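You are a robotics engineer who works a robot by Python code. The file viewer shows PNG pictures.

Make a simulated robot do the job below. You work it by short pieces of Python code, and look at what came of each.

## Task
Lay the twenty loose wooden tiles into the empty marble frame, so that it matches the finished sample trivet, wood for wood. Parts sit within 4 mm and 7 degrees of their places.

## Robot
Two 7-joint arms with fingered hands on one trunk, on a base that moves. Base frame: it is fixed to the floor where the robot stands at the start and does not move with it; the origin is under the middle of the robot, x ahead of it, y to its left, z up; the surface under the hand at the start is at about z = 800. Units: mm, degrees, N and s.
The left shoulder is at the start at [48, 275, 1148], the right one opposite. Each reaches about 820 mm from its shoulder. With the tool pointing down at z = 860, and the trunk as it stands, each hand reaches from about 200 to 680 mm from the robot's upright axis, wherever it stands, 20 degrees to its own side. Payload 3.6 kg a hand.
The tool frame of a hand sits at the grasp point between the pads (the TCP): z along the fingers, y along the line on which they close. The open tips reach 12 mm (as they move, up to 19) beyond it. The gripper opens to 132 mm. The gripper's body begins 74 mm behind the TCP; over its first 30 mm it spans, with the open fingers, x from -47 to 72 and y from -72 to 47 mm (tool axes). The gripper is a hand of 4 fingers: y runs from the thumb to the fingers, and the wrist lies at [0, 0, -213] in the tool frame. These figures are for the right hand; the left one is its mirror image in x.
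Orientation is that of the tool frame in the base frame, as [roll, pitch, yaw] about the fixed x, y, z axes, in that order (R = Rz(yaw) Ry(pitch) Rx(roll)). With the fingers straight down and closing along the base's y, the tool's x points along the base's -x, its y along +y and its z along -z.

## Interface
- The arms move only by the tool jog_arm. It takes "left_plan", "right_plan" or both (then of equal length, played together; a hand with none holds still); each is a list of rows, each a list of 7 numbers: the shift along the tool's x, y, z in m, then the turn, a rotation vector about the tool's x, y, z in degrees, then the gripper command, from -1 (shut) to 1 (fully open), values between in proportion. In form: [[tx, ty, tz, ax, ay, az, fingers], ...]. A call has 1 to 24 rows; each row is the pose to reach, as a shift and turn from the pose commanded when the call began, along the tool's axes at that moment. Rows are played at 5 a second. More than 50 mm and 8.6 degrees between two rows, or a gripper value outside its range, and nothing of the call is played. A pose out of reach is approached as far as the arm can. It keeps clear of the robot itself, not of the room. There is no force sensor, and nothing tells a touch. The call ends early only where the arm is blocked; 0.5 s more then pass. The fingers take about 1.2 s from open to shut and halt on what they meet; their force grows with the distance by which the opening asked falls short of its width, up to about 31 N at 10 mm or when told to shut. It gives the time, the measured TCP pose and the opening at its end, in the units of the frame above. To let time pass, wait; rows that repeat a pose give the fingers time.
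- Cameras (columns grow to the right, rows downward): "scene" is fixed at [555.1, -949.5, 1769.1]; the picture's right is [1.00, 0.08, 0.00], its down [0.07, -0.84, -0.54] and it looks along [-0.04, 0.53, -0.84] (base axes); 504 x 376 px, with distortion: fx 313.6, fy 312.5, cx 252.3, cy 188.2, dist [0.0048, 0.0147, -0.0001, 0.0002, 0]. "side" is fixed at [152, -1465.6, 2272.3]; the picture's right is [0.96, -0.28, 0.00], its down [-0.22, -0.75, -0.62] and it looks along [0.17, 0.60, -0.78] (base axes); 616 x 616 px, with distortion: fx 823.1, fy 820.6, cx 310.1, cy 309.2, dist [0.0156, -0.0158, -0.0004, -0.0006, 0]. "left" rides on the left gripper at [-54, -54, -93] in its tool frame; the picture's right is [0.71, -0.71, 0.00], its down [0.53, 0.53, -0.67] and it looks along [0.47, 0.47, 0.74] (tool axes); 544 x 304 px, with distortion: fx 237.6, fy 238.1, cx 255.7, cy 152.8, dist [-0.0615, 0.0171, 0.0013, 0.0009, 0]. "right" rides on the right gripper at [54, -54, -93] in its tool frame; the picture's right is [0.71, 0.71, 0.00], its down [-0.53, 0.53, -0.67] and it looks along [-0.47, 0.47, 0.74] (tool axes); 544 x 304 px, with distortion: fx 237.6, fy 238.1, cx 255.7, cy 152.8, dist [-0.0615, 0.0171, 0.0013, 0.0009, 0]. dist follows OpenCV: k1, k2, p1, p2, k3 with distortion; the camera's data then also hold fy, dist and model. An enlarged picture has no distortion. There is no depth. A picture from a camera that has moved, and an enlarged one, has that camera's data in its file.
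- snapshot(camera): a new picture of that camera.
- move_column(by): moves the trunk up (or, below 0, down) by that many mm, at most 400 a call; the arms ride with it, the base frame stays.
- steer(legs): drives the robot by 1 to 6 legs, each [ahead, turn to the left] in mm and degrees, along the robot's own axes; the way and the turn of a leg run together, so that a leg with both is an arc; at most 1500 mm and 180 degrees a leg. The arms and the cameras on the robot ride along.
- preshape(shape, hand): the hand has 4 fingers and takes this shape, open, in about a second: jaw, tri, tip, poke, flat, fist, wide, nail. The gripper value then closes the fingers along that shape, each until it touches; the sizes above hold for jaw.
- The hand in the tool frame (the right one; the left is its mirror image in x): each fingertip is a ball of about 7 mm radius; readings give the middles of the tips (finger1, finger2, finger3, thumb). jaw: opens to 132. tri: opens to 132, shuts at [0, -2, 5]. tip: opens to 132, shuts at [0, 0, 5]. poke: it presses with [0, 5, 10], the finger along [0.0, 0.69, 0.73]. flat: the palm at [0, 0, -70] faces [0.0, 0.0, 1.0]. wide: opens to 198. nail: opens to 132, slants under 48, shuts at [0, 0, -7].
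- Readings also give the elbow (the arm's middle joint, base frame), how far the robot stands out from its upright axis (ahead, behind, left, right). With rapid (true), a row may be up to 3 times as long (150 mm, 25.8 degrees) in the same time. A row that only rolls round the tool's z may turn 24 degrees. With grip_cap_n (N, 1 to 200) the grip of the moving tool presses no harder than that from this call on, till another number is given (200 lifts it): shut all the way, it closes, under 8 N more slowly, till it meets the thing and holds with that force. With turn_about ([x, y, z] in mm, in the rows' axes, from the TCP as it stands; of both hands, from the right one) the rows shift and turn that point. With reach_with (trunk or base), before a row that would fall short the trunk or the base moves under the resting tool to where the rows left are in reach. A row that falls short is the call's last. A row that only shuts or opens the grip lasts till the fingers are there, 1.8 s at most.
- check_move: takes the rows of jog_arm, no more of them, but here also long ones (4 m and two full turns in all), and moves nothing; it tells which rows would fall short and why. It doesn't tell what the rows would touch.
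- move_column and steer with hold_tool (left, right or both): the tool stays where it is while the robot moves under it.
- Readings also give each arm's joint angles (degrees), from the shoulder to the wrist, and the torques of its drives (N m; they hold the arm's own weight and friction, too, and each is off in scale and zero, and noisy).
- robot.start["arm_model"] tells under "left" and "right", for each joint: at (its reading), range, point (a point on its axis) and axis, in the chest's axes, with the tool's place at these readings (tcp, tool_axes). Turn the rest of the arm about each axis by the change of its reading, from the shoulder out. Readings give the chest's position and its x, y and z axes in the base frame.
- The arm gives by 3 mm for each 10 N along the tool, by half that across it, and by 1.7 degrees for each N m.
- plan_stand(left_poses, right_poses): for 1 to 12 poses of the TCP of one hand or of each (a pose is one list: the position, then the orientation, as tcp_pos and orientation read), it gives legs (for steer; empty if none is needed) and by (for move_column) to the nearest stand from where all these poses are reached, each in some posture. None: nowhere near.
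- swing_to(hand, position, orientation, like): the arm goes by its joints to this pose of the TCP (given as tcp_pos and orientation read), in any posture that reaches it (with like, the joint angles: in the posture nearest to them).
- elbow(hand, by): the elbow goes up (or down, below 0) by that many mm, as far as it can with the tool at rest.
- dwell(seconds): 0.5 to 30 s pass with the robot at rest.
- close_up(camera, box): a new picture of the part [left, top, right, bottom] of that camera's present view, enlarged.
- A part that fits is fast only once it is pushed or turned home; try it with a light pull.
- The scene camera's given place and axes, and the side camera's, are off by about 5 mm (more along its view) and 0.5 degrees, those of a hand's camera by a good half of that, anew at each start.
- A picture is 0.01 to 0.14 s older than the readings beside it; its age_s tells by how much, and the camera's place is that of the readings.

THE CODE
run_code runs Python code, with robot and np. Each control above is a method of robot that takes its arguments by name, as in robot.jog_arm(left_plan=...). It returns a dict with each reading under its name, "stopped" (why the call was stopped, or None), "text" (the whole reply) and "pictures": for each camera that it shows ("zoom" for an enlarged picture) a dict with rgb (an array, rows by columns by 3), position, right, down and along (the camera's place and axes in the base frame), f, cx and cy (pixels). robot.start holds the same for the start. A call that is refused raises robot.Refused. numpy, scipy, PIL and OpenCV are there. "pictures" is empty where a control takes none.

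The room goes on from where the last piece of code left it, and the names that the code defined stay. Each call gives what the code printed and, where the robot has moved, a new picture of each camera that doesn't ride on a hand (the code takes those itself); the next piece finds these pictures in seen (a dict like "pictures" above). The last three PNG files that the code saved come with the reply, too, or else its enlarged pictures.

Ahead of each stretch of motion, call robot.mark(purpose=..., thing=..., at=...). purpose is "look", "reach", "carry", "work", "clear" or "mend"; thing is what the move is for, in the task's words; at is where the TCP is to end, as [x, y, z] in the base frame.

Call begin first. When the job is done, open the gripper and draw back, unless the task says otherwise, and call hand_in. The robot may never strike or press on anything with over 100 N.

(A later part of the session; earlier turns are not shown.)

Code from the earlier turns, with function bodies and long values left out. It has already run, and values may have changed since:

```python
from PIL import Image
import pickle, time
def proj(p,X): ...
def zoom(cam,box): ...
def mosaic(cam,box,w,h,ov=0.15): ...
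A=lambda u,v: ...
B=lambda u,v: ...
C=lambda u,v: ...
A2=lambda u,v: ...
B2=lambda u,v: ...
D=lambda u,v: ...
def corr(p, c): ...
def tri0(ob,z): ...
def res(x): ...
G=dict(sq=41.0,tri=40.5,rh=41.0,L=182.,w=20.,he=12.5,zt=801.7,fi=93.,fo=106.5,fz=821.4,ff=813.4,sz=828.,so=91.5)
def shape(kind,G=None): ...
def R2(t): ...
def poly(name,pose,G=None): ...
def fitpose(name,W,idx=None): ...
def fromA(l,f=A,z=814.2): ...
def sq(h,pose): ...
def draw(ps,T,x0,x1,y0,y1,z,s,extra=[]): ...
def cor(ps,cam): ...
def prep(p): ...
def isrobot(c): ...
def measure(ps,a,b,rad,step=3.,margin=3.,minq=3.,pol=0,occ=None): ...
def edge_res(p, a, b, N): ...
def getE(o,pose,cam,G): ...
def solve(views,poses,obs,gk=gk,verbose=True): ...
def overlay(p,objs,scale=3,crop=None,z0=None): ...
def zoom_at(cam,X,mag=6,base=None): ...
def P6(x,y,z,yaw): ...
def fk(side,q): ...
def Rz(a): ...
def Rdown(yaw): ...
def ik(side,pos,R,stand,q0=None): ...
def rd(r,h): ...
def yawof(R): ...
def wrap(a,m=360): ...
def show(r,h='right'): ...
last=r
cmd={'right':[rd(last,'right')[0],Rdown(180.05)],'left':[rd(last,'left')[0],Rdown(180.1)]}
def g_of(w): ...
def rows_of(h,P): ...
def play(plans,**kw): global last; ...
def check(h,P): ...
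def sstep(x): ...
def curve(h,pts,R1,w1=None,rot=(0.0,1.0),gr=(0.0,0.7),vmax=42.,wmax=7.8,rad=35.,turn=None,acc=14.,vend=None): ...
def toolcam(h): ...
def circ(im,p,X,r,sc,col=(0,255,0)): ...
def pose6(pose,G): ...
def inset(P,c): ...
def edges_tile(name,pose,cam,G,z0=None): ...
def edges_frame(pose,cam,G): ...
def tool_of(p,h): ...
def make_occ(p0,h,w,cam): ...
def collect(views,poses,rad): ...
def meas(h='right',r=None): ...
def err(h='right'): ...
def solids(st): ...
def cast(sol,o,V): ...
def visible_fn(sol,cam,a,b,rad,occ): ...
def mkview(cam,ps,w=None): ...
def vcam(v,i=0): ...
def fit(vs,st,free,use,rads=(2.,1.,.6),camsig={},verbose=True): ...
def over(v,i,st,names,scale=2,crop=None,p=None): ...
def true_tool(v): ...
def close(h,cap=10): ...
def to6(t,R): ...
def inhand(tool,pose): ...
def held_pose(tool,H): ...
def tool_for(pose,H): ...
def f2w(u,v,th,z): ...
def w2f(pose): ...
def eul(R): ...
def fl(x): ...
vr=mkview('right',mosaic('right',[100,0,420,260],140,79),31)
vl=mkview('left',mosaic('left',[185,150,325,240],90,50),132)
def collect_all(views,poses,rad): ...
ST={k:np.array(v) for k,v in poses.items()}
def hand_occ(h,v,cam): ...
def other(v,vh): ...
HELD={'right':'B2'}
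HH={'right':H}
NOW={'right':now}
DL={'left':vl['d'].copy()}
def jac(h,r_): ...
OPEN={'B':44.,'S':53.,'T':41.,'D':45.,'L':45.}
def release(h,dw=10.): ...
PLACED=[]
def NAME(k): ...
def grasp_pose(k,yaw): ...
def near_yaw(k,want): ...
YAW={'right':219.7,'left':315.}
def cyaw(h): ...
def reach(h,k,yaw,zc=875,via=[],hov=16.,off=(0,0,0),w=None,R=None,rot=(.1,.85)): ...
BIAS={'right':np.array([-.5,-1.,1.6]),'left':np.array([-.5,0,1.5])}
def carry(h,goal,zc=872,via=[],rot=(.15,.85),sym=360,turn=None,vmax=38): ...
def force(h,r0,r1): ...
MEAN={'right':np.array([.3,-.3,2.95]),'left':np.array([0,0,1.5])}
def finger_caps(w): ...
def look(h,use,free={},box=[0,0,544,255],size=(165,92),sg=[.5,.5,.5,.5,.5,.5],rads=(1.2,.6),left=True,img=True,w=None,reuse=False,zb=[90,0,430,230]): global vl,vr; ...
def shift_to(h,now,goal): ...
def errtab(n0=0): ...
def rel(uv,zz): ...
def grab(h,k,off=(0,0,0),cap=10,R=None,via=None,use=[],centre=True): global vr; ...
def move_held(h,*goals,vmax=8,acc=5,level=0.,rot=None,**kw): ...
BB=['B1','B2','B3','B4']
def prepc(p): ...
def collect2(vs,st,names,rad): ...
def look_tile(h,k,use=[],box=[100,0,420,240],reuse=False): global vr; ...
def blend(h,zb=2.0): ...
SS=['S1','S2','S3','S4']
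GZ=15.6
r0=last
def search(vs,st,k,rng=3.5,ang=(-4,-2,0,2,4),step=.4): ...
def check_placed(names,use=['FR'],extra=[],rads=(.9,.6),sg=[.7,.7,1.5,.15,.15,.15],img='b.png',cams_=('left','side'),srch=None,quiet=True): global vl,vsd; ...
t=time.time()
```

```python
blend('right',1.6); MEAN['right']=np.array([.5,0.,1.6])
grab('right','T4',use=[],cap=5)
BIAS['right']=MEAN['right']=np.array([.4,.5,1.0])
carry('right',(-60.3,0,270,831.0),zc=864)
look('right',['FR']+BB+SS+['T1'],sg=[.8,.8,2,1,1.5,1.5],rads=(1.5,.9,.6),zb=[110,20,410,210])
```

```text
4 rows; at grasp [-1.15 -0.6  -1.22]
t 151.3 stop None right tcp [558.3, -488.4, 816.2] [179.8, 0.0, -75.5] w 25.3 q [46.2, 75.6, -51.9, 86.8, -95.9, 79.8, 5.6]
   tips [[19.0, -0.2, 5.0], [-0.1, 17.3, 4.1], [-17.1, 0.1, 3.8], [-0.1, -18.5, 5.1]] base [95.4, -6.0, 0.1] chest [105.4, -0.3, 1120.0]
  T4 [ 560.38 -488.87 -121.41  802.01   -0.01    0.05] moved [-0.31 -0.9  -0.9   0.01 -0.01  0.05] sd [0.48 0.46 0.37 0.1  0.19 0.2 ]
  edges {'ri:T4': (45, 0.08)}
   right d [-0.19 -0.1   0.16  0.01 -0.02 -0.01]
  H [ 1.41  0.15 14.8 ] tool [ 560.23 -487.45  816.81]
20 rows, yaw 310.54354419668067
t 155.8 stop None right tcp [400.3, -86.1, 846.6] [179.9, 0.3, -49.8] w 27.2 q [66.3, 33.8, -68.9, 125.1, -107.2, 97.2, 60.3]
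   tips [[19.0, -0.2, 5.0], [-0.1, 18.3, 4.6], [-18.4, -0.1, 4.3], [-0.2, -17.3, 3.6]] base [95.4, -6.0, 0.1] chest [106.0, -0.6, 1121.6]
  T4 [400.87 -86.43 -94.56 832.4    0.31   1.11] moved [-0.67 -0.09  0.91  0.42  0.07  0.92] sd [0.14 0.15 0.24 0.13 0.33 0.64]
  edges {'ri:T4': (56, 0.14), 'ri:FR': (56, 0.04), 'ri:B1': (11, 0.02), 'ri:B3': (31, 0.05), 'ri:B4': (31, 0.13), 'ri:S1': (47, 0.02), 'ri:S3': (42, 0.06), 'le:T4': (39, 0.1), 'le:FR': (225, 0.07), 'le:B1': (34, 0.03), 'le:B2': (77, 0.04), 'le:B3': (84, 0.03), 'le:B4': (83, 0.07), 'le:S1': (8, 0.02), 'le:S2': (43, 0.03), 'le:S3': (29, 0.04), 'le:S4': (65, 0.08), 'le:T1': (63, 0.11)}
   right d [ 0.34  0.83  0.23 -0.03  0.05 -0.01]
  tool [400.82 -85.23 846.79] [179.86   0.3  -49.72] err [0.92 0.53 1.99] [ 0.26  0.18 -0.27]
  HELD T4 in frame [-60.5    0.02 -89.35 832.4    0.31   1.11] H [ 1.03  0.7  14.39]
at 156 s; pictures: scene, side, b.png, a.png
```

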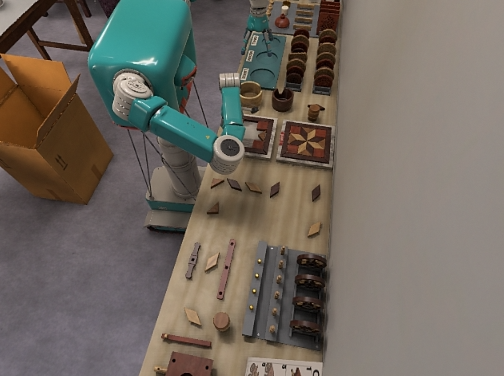

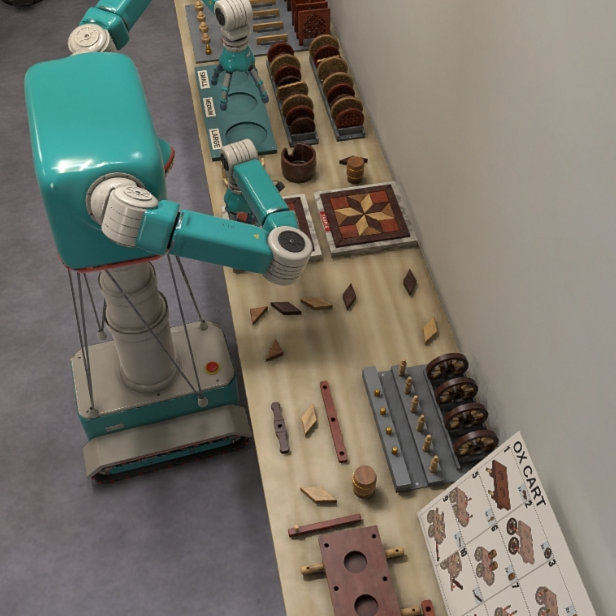

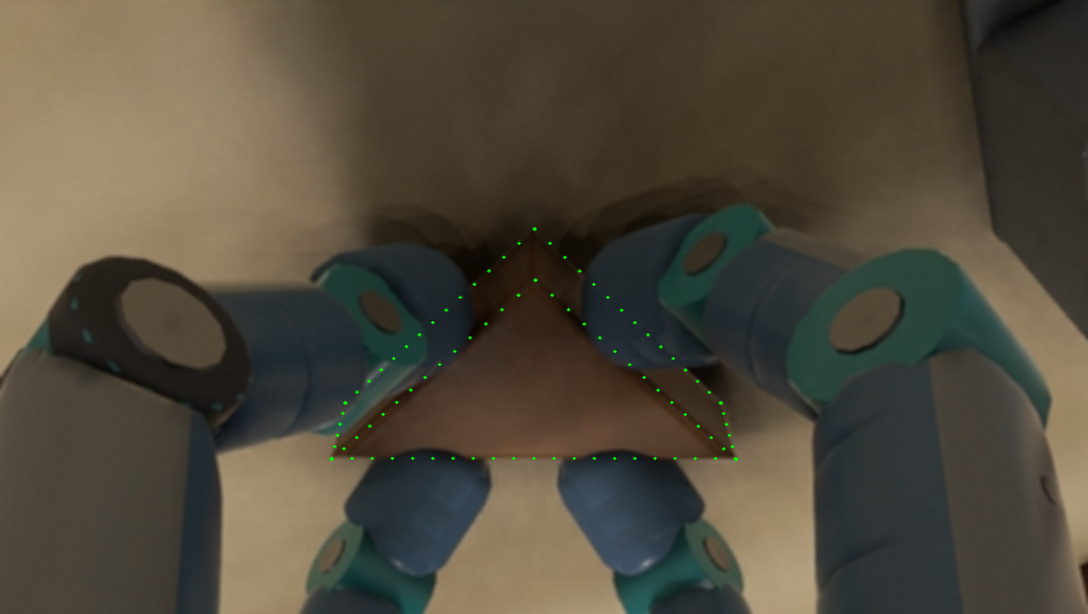

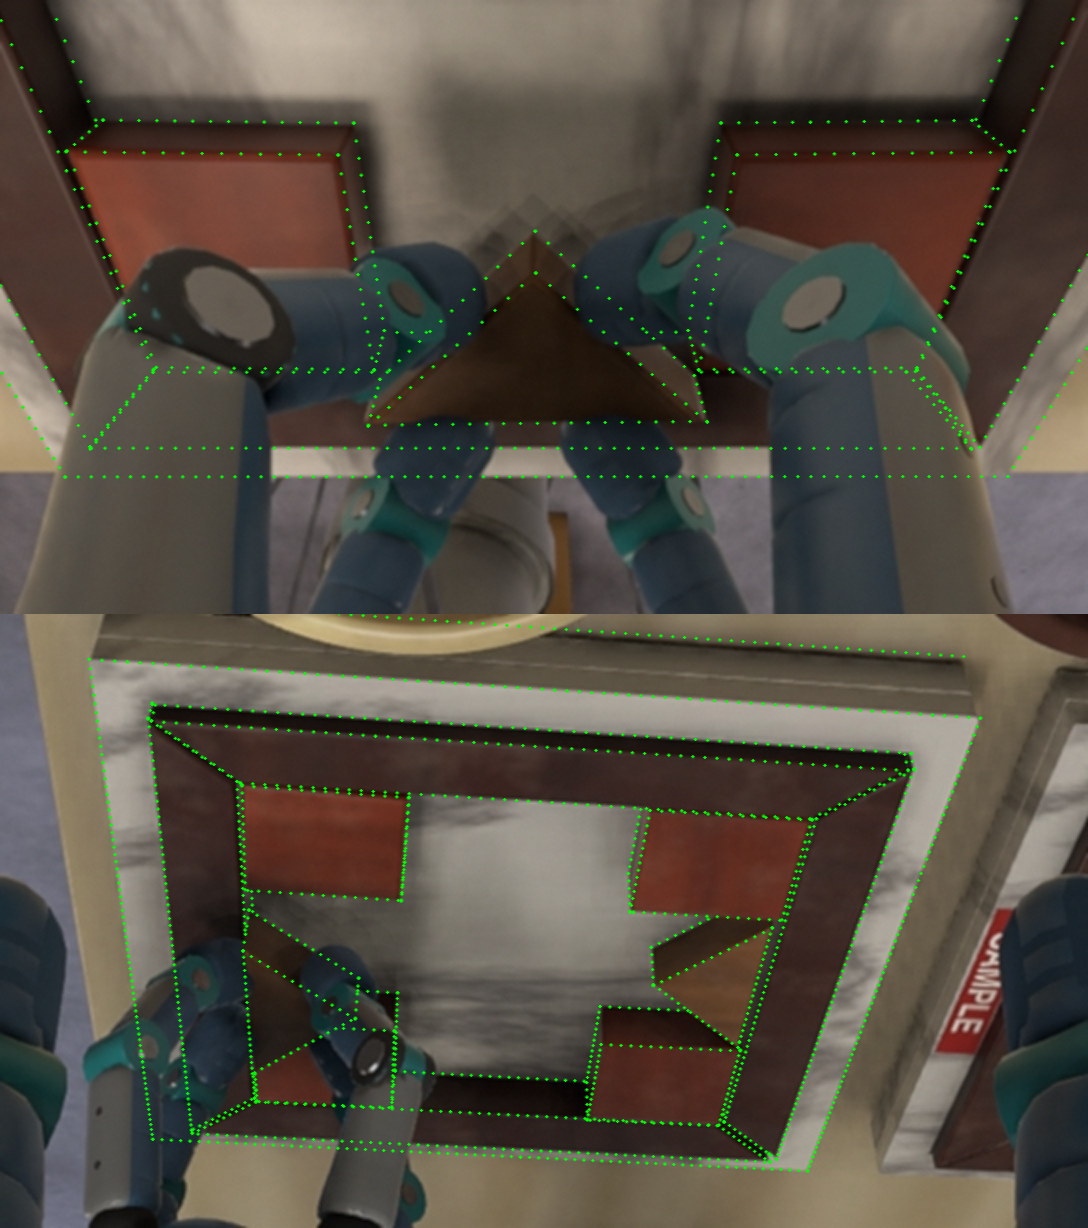

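```python
MEAN['right']=np.array([.5,.4,1.5]); r0=last
r=move_held('right',(-60.8,-.1,270,826.2),(-62.8,-.1,270,825.1),vmax=2.2,acc=2,grip_cap_n=3)
print('F',force('right',r0,last))
look('right',['FR']+BB+SS+['T1'],sg=[.6,.6,1,1,1,1],rads=(.9,.6),zb=[110,20,410,210])
```

```text
5 rows; w 25.9 tips [[19.0, -0.2, 5.0], [-0.2, 17.3, 5.1], [-18.2, 0.3, 5.1], [-0.8, -18.3, 4.9]]
F [ 0.03  0.25 -0.35]
  T4 [398.48 -87.04 -95.04 824.43  -0.33   2.2 ] moved [-0.16 -0.08 -0.01 -0.29 -0.11  1.17] sd [0.15 0.15 0.23 0.15 0.34 0.69]
  edges {'ri:T4': (45, 0.17), 'ri:FR': (57, 0.03), 'ri:B1': (10, 0.03), 'ri:B3': (31, 0.03), 'ri:B4': (34, 0.12), 'ri:S1': (51, 0.04), 'ri:S3': (43, 0.07), 'le:T4': (37, 0.12), 'le:FR': (224, 0.07), 'le:B1': (29, 0.03), 'le:B2': (77, 0.04), 'le:B3': (83, 0.03), 'le:B4': (87, 0.07), 'le:S1': (7, 0.02), 'le:S2': (43, 0.04), 'le:S3': (28, 0.04), 'le:S4': (65, 0.07), 'le:T1': (63, 0.11)}
   right d [ 0.81 -0.52 -0.28  0.04  0.08  0.01]
  tool [398.58 -85.64 839.12] [179.58  -0.16 -50.2 ] err [ 0.87 -0.01  1.56] [-0.26  0.1  -0.09]
  HELD T4 in frame [-62.82  -0.81 -89.83 824.43  -0.33   2.2 ] H [ 0.97  0.87 14.69]
at 157 s; pictures: scene, side, a.png
```

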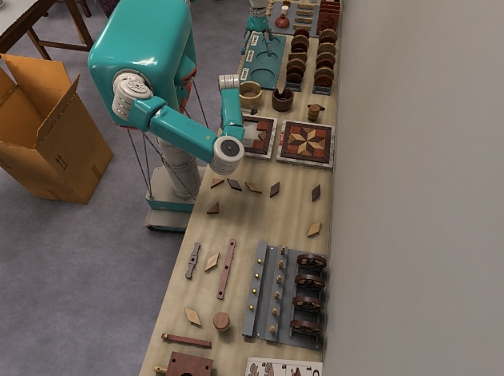

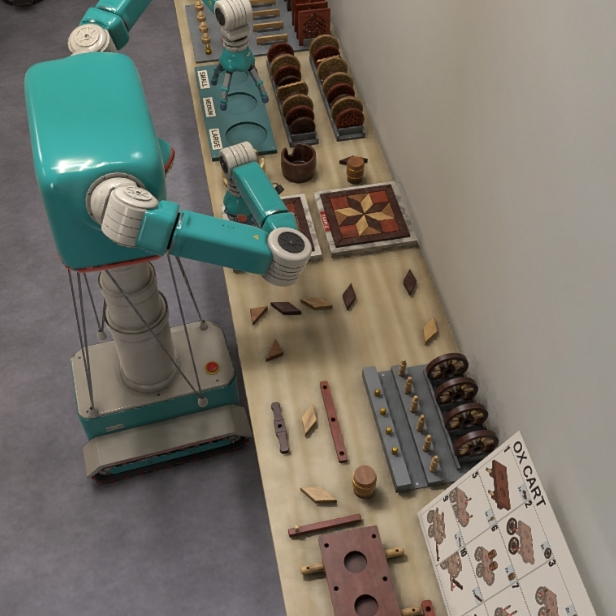

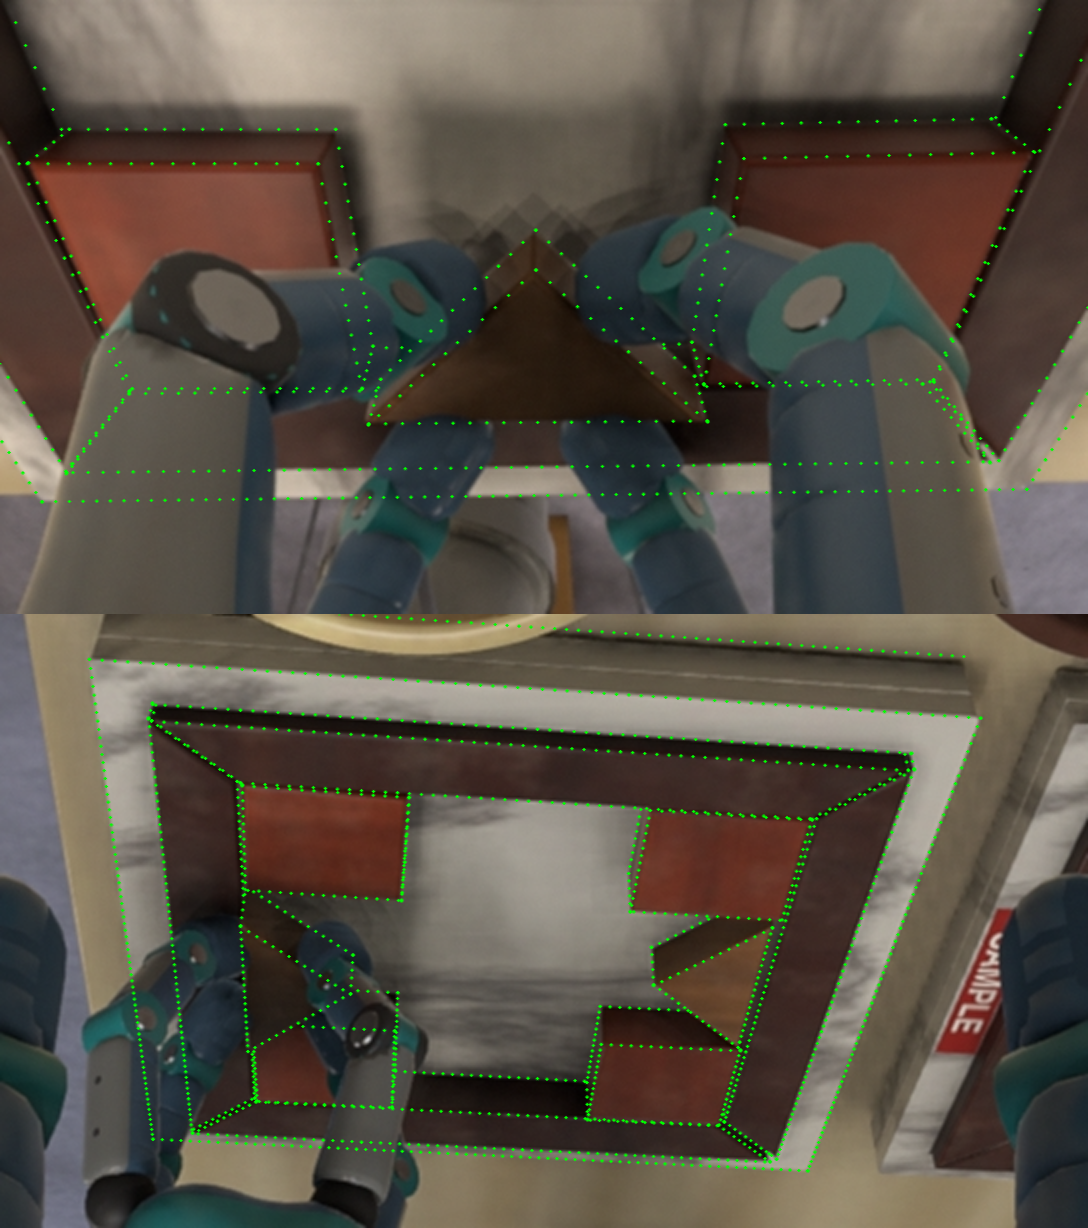

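```python
FREE={'T':29.8,'D':33.4,'L':33.4,'S':42.2}
def release(h,w=None):
    k=HELD[h]; p,R=cmd[h]
    robot.mark(purpose='clear',thing=NAME(k),at=fl(NOW[h][0]+[0,0,30]))
    r=play({h:[(p,R,w or FREE[k[0]])]}); print('t',r['t'],'w',r[h+'_gripper_width'],r[h+'_fingertips'])
    q=ST[k].copy(); q[3:]=[G['ff']+.15,0,0]; ST[k]=q; HELD[h]=None; PLACED.append(k)
    Image.fromarray(over(vr,0,ST,[k],p=zoom(h,[130,30,390,190]))).save('c.png'); return r
release('right')
```

```text
t 158.4 w 28.5 [[20.7, 0.0, 4.8], [0.1, 19.8, 5.2], [-20.3, 0.0, 3.6], [0.8, -21.4, 4.8]]
at 158 s; pictures: scene, side, c.png
```

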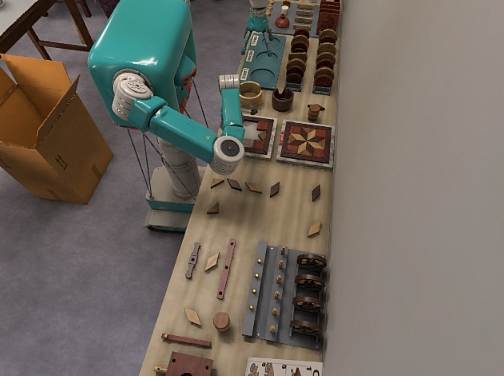

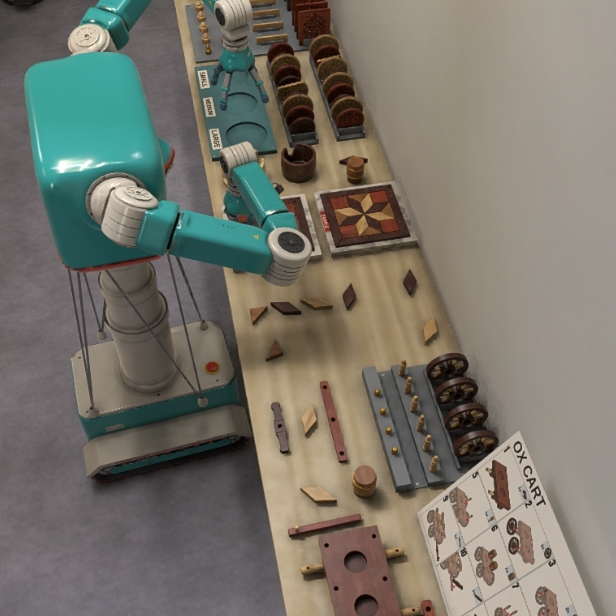

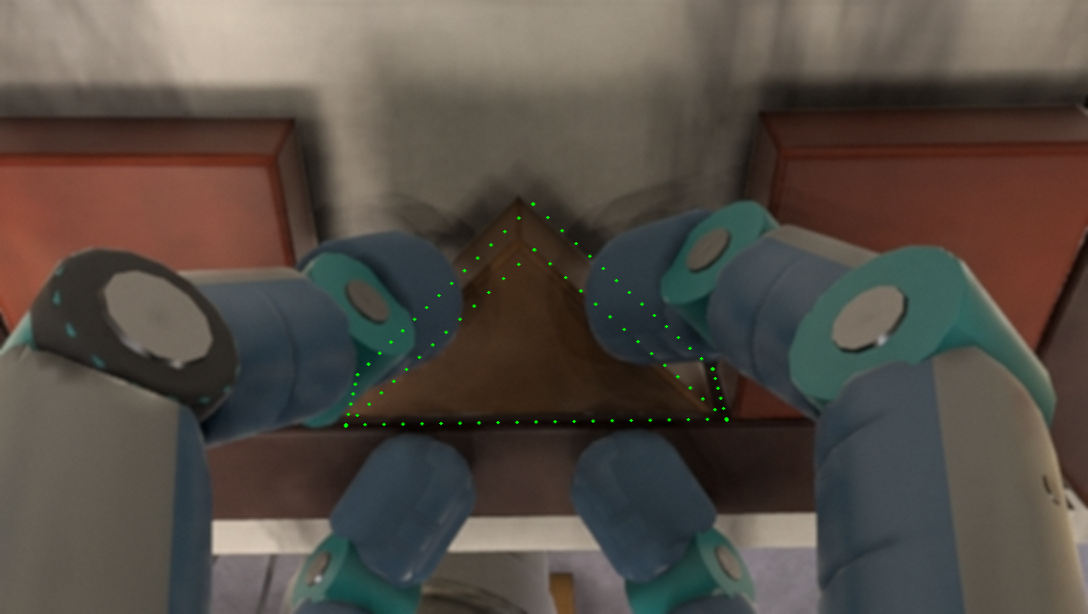

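```python
BIAS['right']=np.array([0.3,0.,1.6])
reach('right','T3',near_yaw('T3',360),w=41,zc=862,hov=17,rot=(.1,.9),via=[[395,-300,862]])
look_tile('right','T3',['T2','D1'])
check_placed(['T4','S1','S3'],use=['FR']+BB+['S2','S4','T1'],srch=['T4'])
```

```text
15 rows
t 161.7 stop None right tcp [377.3, -438.8, 834.2] [180.0, 0.1, 8.8] w 40.9 q [38.5, 104.7, -62.9, 132.2, -96.8, 60.0, -56.2]
   tips [[27.1, -0.7, 5.2], [-0.5, 26.9, 4.6], [-27.0, 0.2, 5.0], [0.2, -27.6, 5.1]] base [95.4, -6.0, 0.1] chest [105.8, -0.6, 1121.6]
  T3 [ 379.57 -440.66 -126.  ] moved [ 0.62 -0.42  0.13] sd [0.39 0.4  0.17]
  edges {'ri:T3': (64, 0.03)}
   right d [-0.42  0.01  0.01  0.   -0.03 -0.  ]
  tool [ 378.63 -438.27  834.54] [179.95   0.11   8.73] err [0.79 1.39 1.54]
  PLACED T4 [-61.23   1.11 -89.85 814.83  -0.01  -0.01]
  PLACED S1 [-51.36 -51.19   0.47 814.71  -0.05   0.  ]
  PLACED S3 [-51.13  51.    -0.67 814.84  -0.05  -0.03]
at 162 s; pictures: scene, side, a.png, b.png
```

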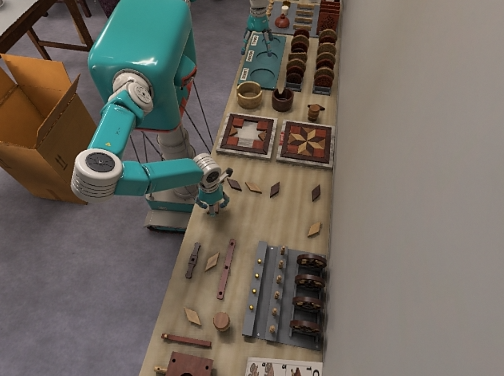

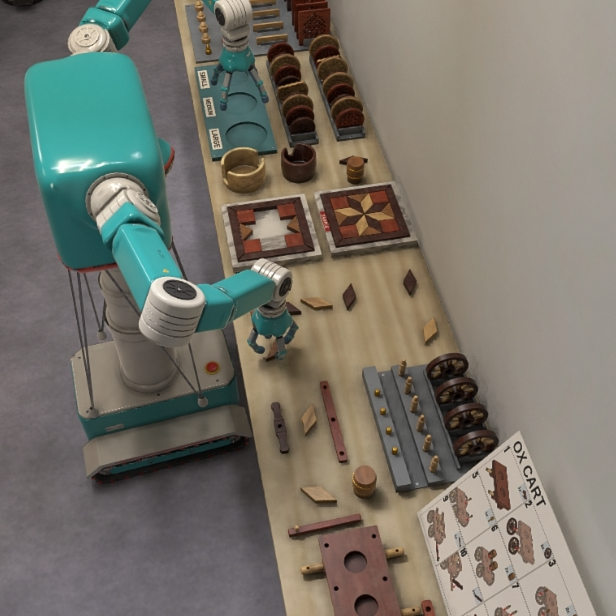

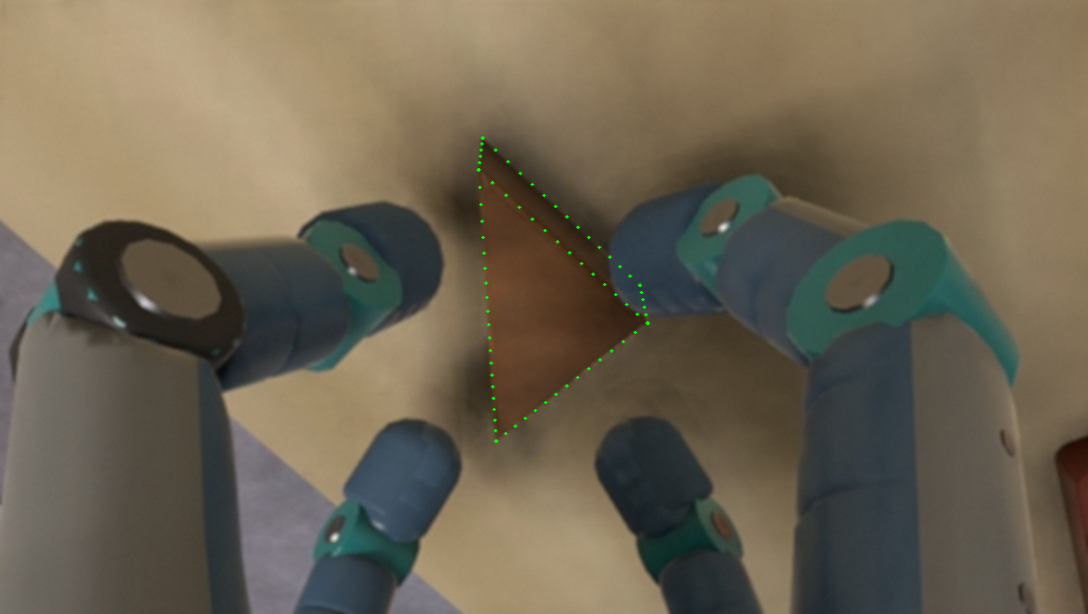

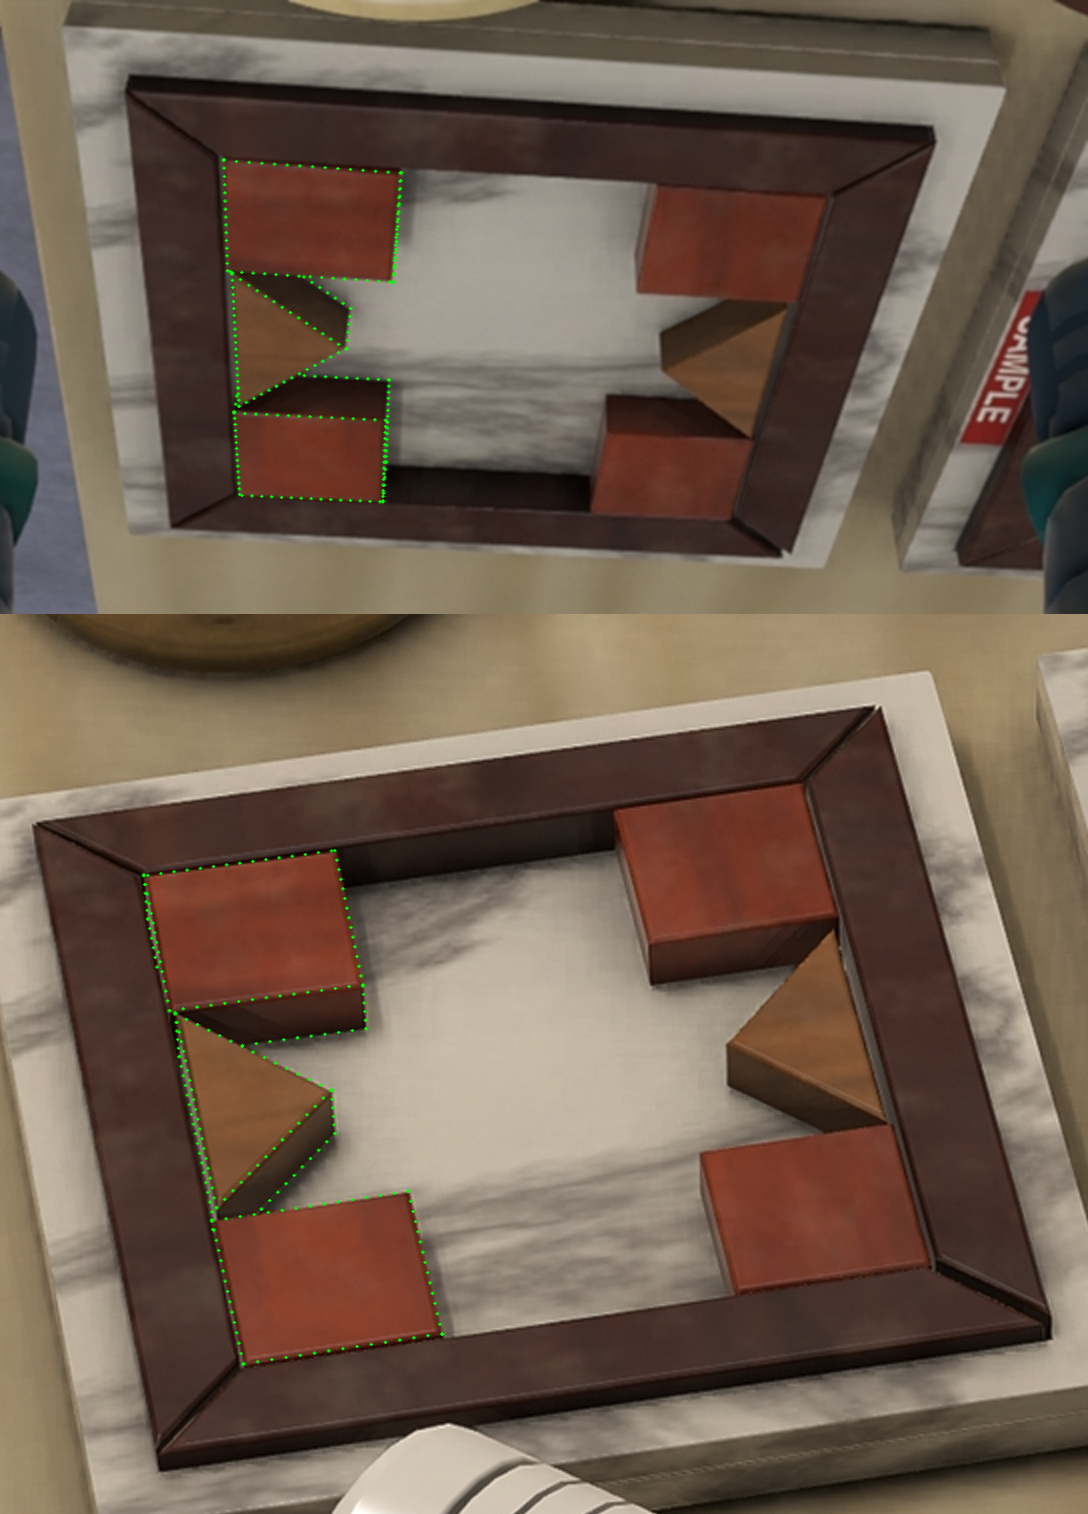

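```python
print(YAW, HELD, PLACED, OPEN, FREE, GZ, BIAS, MEAN)
print(cmd['right'][0], eul(cmd['right'][1]), NOW['right'][0])
for k in ST: print(k, ST[k])
```

```text
{'right': np.float64(368.8683236546817), 'left': 315.0} {'right': None} ['B2', 'B3', 'B1', 'B4', 'S1', 'S4', 'S2', 'S3', 'T1', 'T4'] {'B': 44.0, 'S': 53.0, 'T': 41.0, 'D': 45.0, 'L': 45.0} {'T': 29.8, 'D': 33.4, 'L': 33.4, 'S': 42.2} 15.6 {'right': array([0.3, 0. , 1.6]), 'left': array([-0.5,  0. ,  1.5])} {'right': array([0.5, 0.4, 1.5]), 'left': array([0. , 0. , 1.5])}
[ 377.84 -439.65  833.  ] [180.     0.     8.87] [ 378.63 -438.27  834.54]
S1 [ 405.32 -138.26   -4.74  814.71   -0.05    0.  ]
S2 [516.51 -45.31  -5.08 814.67   0.    -0.04]
S3 [414.83 -36.51  -5.88 814.84  -0.05  -0.03]
S4 [ 506.58 -148.29   85.3   814.88   -0.11    0.07]
T1 [520.96 -98.93  85.17 814.6   -0.02  -0.  ]
T2 [ 366.89 -328.31   39.53]
T3 [ 379.57 -440.66 -126.  ]
T4 [400.24 -85.27 -95.06 814.83  -0.01  -0.01]
D1 [ 434.45 -331.18  -37.18]
D2 [ 583.27 -339.64   65.48]
D3 [ 732.61 -338.8    70.42]
L1 [ 505.04 -337.61  -31.18]
L2 [ 723.93 -484.44   52.49]
L3 [ 401.05 -628.11   61.55]
L4 [ 370.71 -793.91  -38.71]
B1 [378.93 -83.04 -95.07 814.65  -0.21   0.15]
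B2 [543.61 -98.51  84.77 814.69  -0.19  -0.53]
B3 [468.16  -9.56 174.74 814.78   0.18  -0.08]
B4 [ 453.   -174.01   -5.51  814.69    0.03    0.12]
D4 [740.72  99.62 -11.51]
FR [461.12 -91.94  -5.21]
at 162 s; pictures: none, as the robot has not moved
```

```python
p=zoom('right',[90,0,430,230]); Image.fromarray(p['rgb']).save('a.png')
p=zoom('left',[185,152,325,240]); Image.fromarray(p['rgb']).save('b.png')
p=robot.snapshot(camera='side')['pictures']['side']; Image.fromarray(p['rgb']).save('c.png')
```

```text
at 162 s; pictures: a.png, b.png, c.png
```

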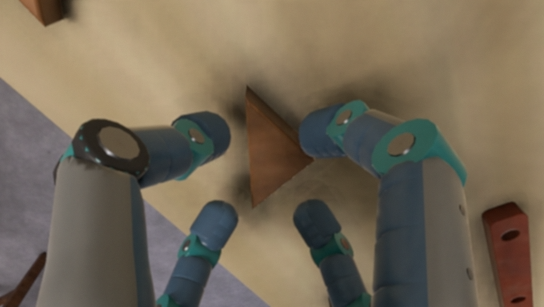

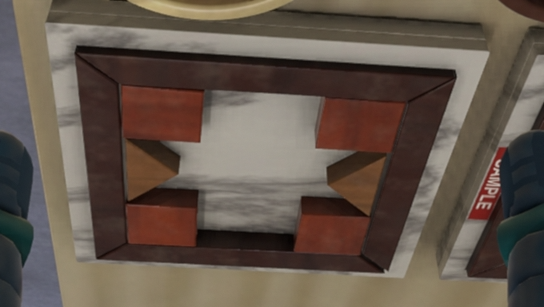

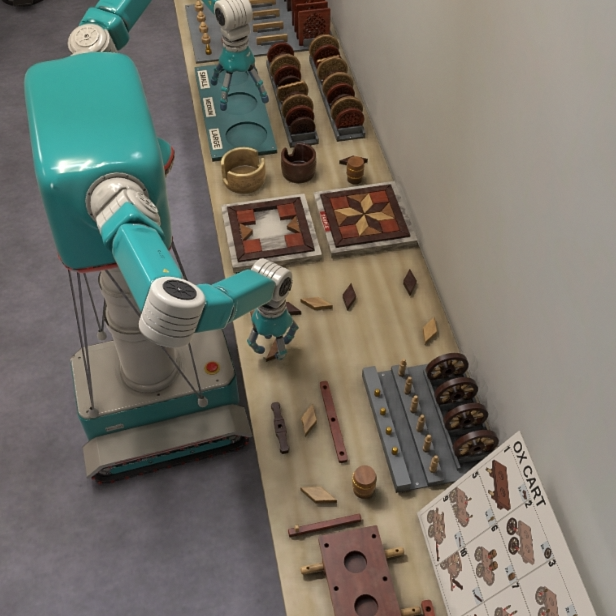

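```python
blend('right',1.6); grab('right','T3',cap=5)
print('H',HH['right'][0])
```

```text
4 rows; at grasp [-1.43 -0.36  0.08]
t 164.0 stop None right tcp [377.3, -441.4, 818.4] [-180.0, 0.1, 9.2] w 24.8 q [37.0, 102.9, -63.9, 131.1, -99.5, 58.8, -55.9]
   tips [[19.7, 0.3, 4.0], [0.6, 18.8, 6.2], [-17.7, 0.0, 5.4], [0.2, -16.0, 5.2]] base [95.4, -6.0, 0.1] chest [105.8, -0.6, 1121.6]
  T3 [ 378.8  -440.3  -127.03  802.     -0.01    0.05] moved [ 0.47  0.08 -1.04  0.   -0.01  0.05] sd [0.47 0.48 0.24 0.1  0.2  0.19]
  edges {'ri:T3': (40, 0.04)}
   right d [-0.07  0.05  0.05  0.    0.    0.  ]
  H [ 1.04  0.97 15.44] tool [ 377.64 -439.51  817.44]
H [ 1.04  0.97 15.44]
at 164 s; pictures: scene, side, b.png
```

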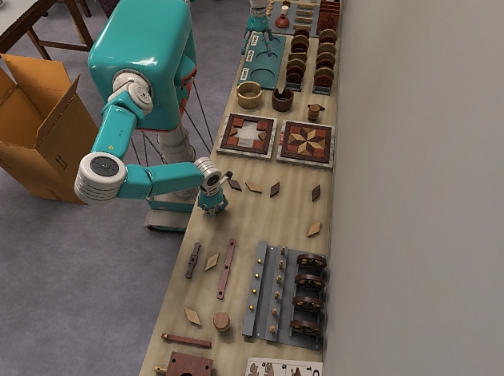

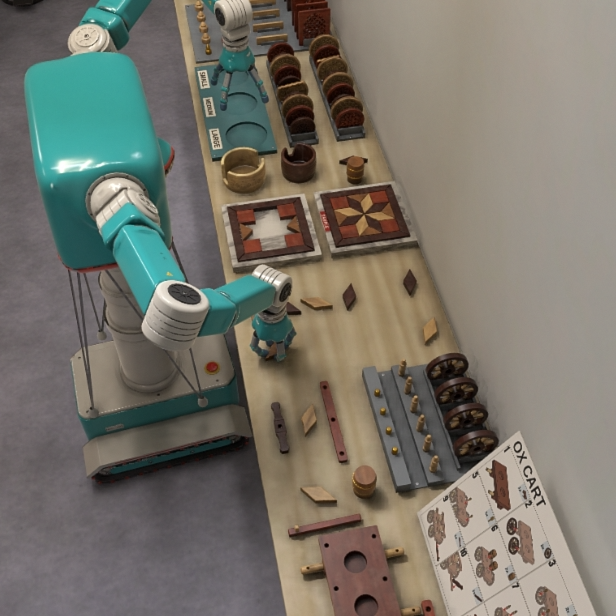

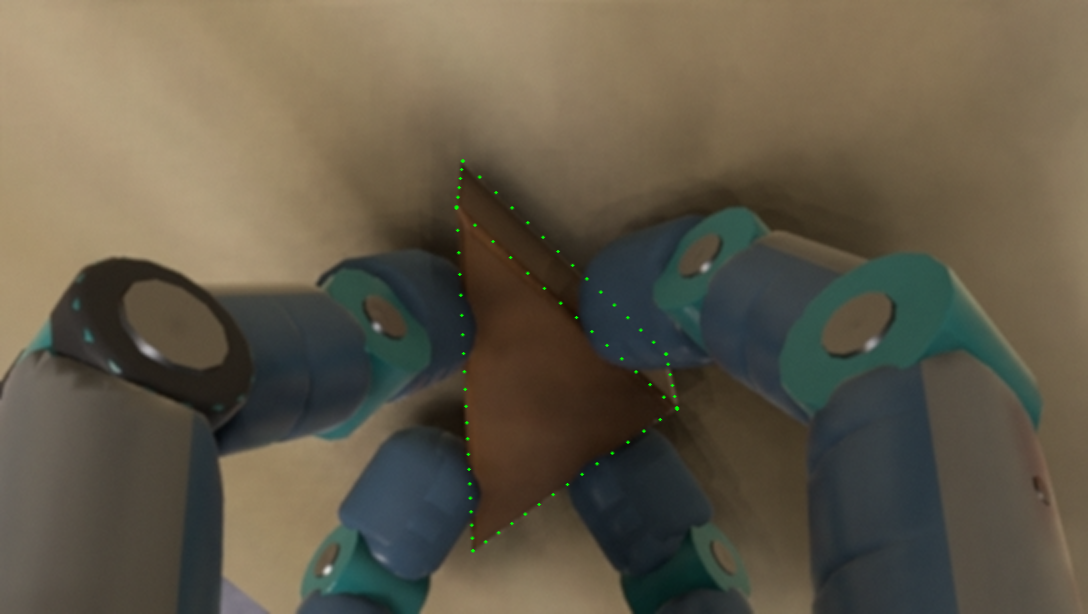

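```python
r=carry('right',(0,60.3,180,831.0),zc=864)
look('right',['FR']+BB+SS+['T1','T4'],sg=[.8,.8,2,1,1.5,1.5],rads=(1.5,.9,.6),zb=[110,20,410,210])
```

```text
19 rows, yaw 310.9438317270602
t 168.3 stop None right tcp [466.8, -28.8, 845.6] [-179.9, -0.1, -49.0] w 23.5 q [71.7, 24.7, -68.9, 104.6, -106.7, 94.7, 49.7]
   tips [[19.7, 0.3, 4.0], [0.6, 18.8, 6.2], [-19.1, 0.0, 5.2], [0.2, -16.0, 5.2]] base [95.4, -6.0, 0.1] chest [105.9, 0.5, 1122.7]
  T3 [467.87 -31.45 174.57 829.59   0.78   0.32] moved [ 0.28 -0.07 -0.28  0.19  0.84  0.52] sd [0.17 0.19 0.45 0.2  0.65 0.78]
  edges {'ri:T3': (25, 0.05), 'ri:FR': (62, 0.07), 'ri:B1': (27, 0.12), 'ri:B3': (17, 0.05), 'ri:B4': (67, 0.08), 'ri:S1': (40, 0.05), 'ri:S2': (29, 0.1), 'ri:S3': (17, 0.04), 'ri:S4': (46, 0.07), 'ri:T1': (26, 0.05), 'ri:T4': (3, 0.05), 'le:T3': (15, 0.11), 'le:FR': (225, 0.08), 'le:B1': (69, 0.04), 'le:B2': (77, 0.08), 'le:B3': (77, 0.03), 'le:B4': (29, 0.07), 'le:S1': (32, 0.05), 'le:S2': (20, 0.1), 'le:S3': (11, 0.04), 'le:S4': (16, 0.2), 'le:T1': (29, 0.25), 'le:T4': (51, 0.07)}
   right d [ 1.18  0.85  1.57  0.19 -0.09 -0.03]
  tool [467.59 -29.96 844.84] [-179.88   -0.16  -48.99] err [ 1.24  0.52 -0.  ] [-0.06 -0.2   0.06]
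  HELD T3 in frame [  1.23  60.85 179.78 829.59   0.78   0.32] H [ 1.27  0.8  15.25]
at 168 s; pictures: scene, side, a.png
```

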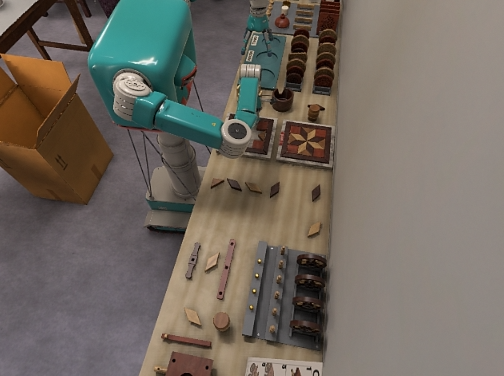

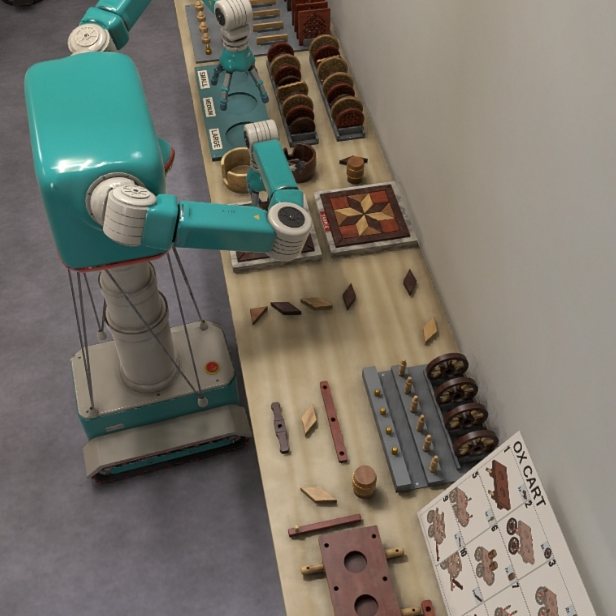

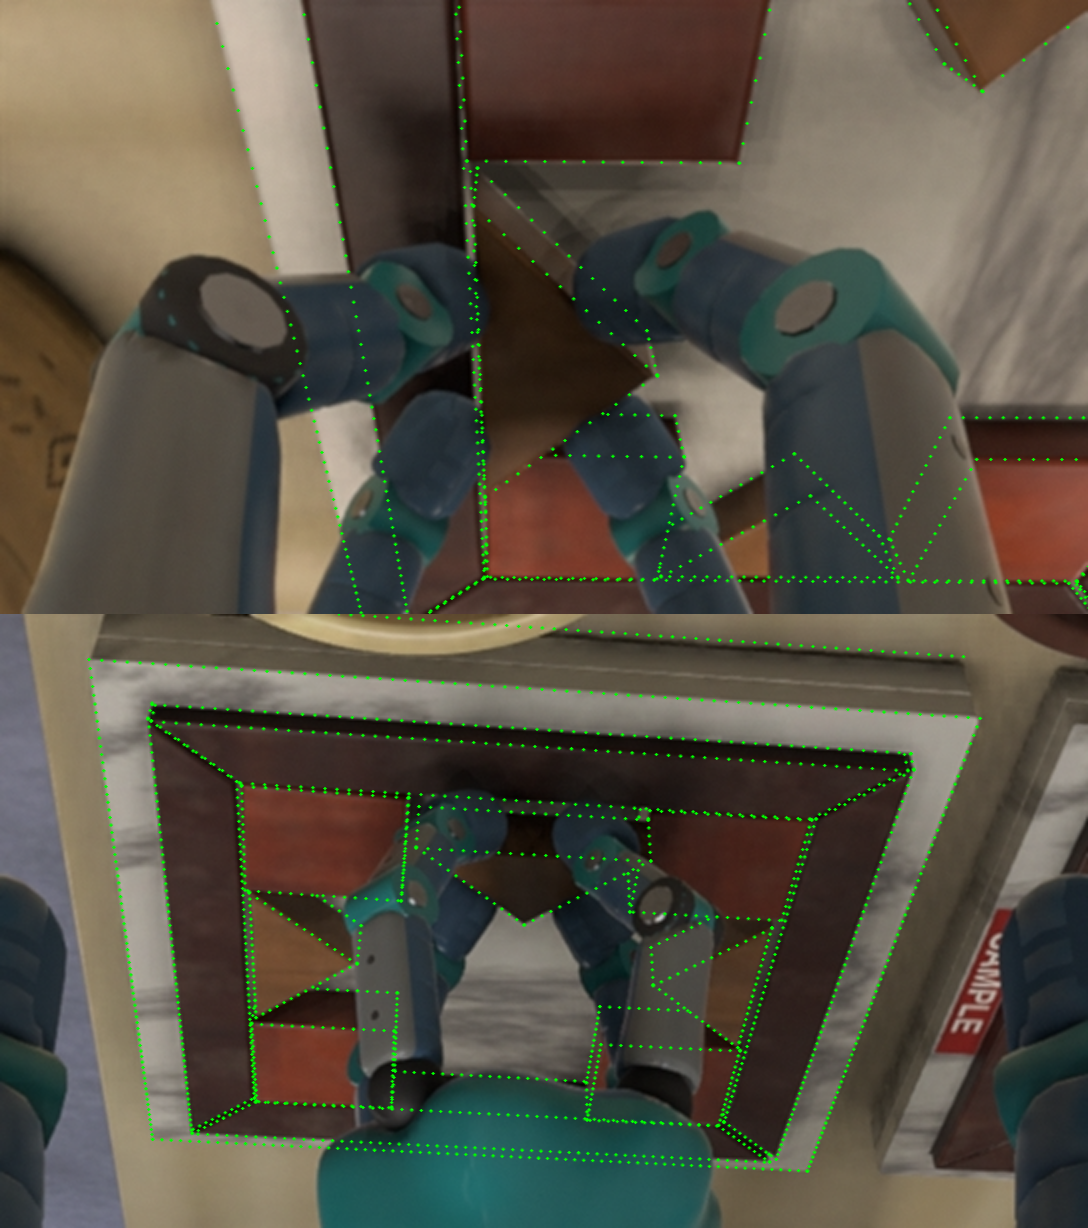

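```python
r0=last
r=move_held('right',(-0.1,61.0,180,829.2),(-0.1,61.2,180,826.3),(-0.1,62.4,180,824.9),vmax=2.2,acc=2,grip_cap_n=3)
print(force('right',r0,last))
look('right',['FR']+BB+SS+['T1','T4'],sg=[.8,.8,2,1,1.5,1.5],rads=(1.5,.9,.6),zb=[110,20,410,210])
```

```text
3 rows; w 24.4 tips [[19.7, 0.3, 4.0], [0.6, 18.8, 6.2], [-19.1, 0.0, 5.2], [0.2, -18.3, 5.1]]
[ 0.1   0.11 -0.29]
  T3 [467.17 -30.71 174.66 826.32   0.86   0.17] moved [ 0.1   0.09  0.07 -0.08  0.06 -0.1 ] sd [0.15 0.19 0.4  0.2  0.64 0.74]
  edges {'ri:T3': (28, 0.03), 'ri:FR': (62, 0.06), 'ri:B1': (29, 0.11), 'ri:B3': (17, 0.05), 'ri:B4': (65, 0.08), 'ri:S1': (41, 0.05), 'ri:S2': (29, 0.07), 'ri:S3': (19, 0.05), 'ri:S4': (41, 0.06), 'ri:T1': (31, 0.03), 'ri:T4': (3, 0.04), 'le:T3': (12, 0.05), 'le:FR': (222, 0.08), 'le:B1': (69, 0.04), 'le:B2': (77, 0.09), 'le:B3': (72, 0.03), 'le:B4': (28, 0.07), 'le:S1': (30, 0.05), 'le:S2': (20, 0.11), 'le:S3': (9, 0.04), 'le:S4': (16, 0.22), 'le:T1': (31, 0.23), 'le:T4': (49, 0.07)}
   right d [ 0.37  0.49  0.36  0.1  -0.02  0.07]
  tool [466.78 -29.3  841.65] [-179.83   -0.17  -48.98] err [ 1.44 -0.51  1.65] [-0.04 -0.24 -0.15]
  HELD T3 in frame [  0.47  61.53 179.87 826.32   0.86   0.17] H [ 1.28  0.67 15.33]
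at 169 s; pictures: scene, side, a.png
```

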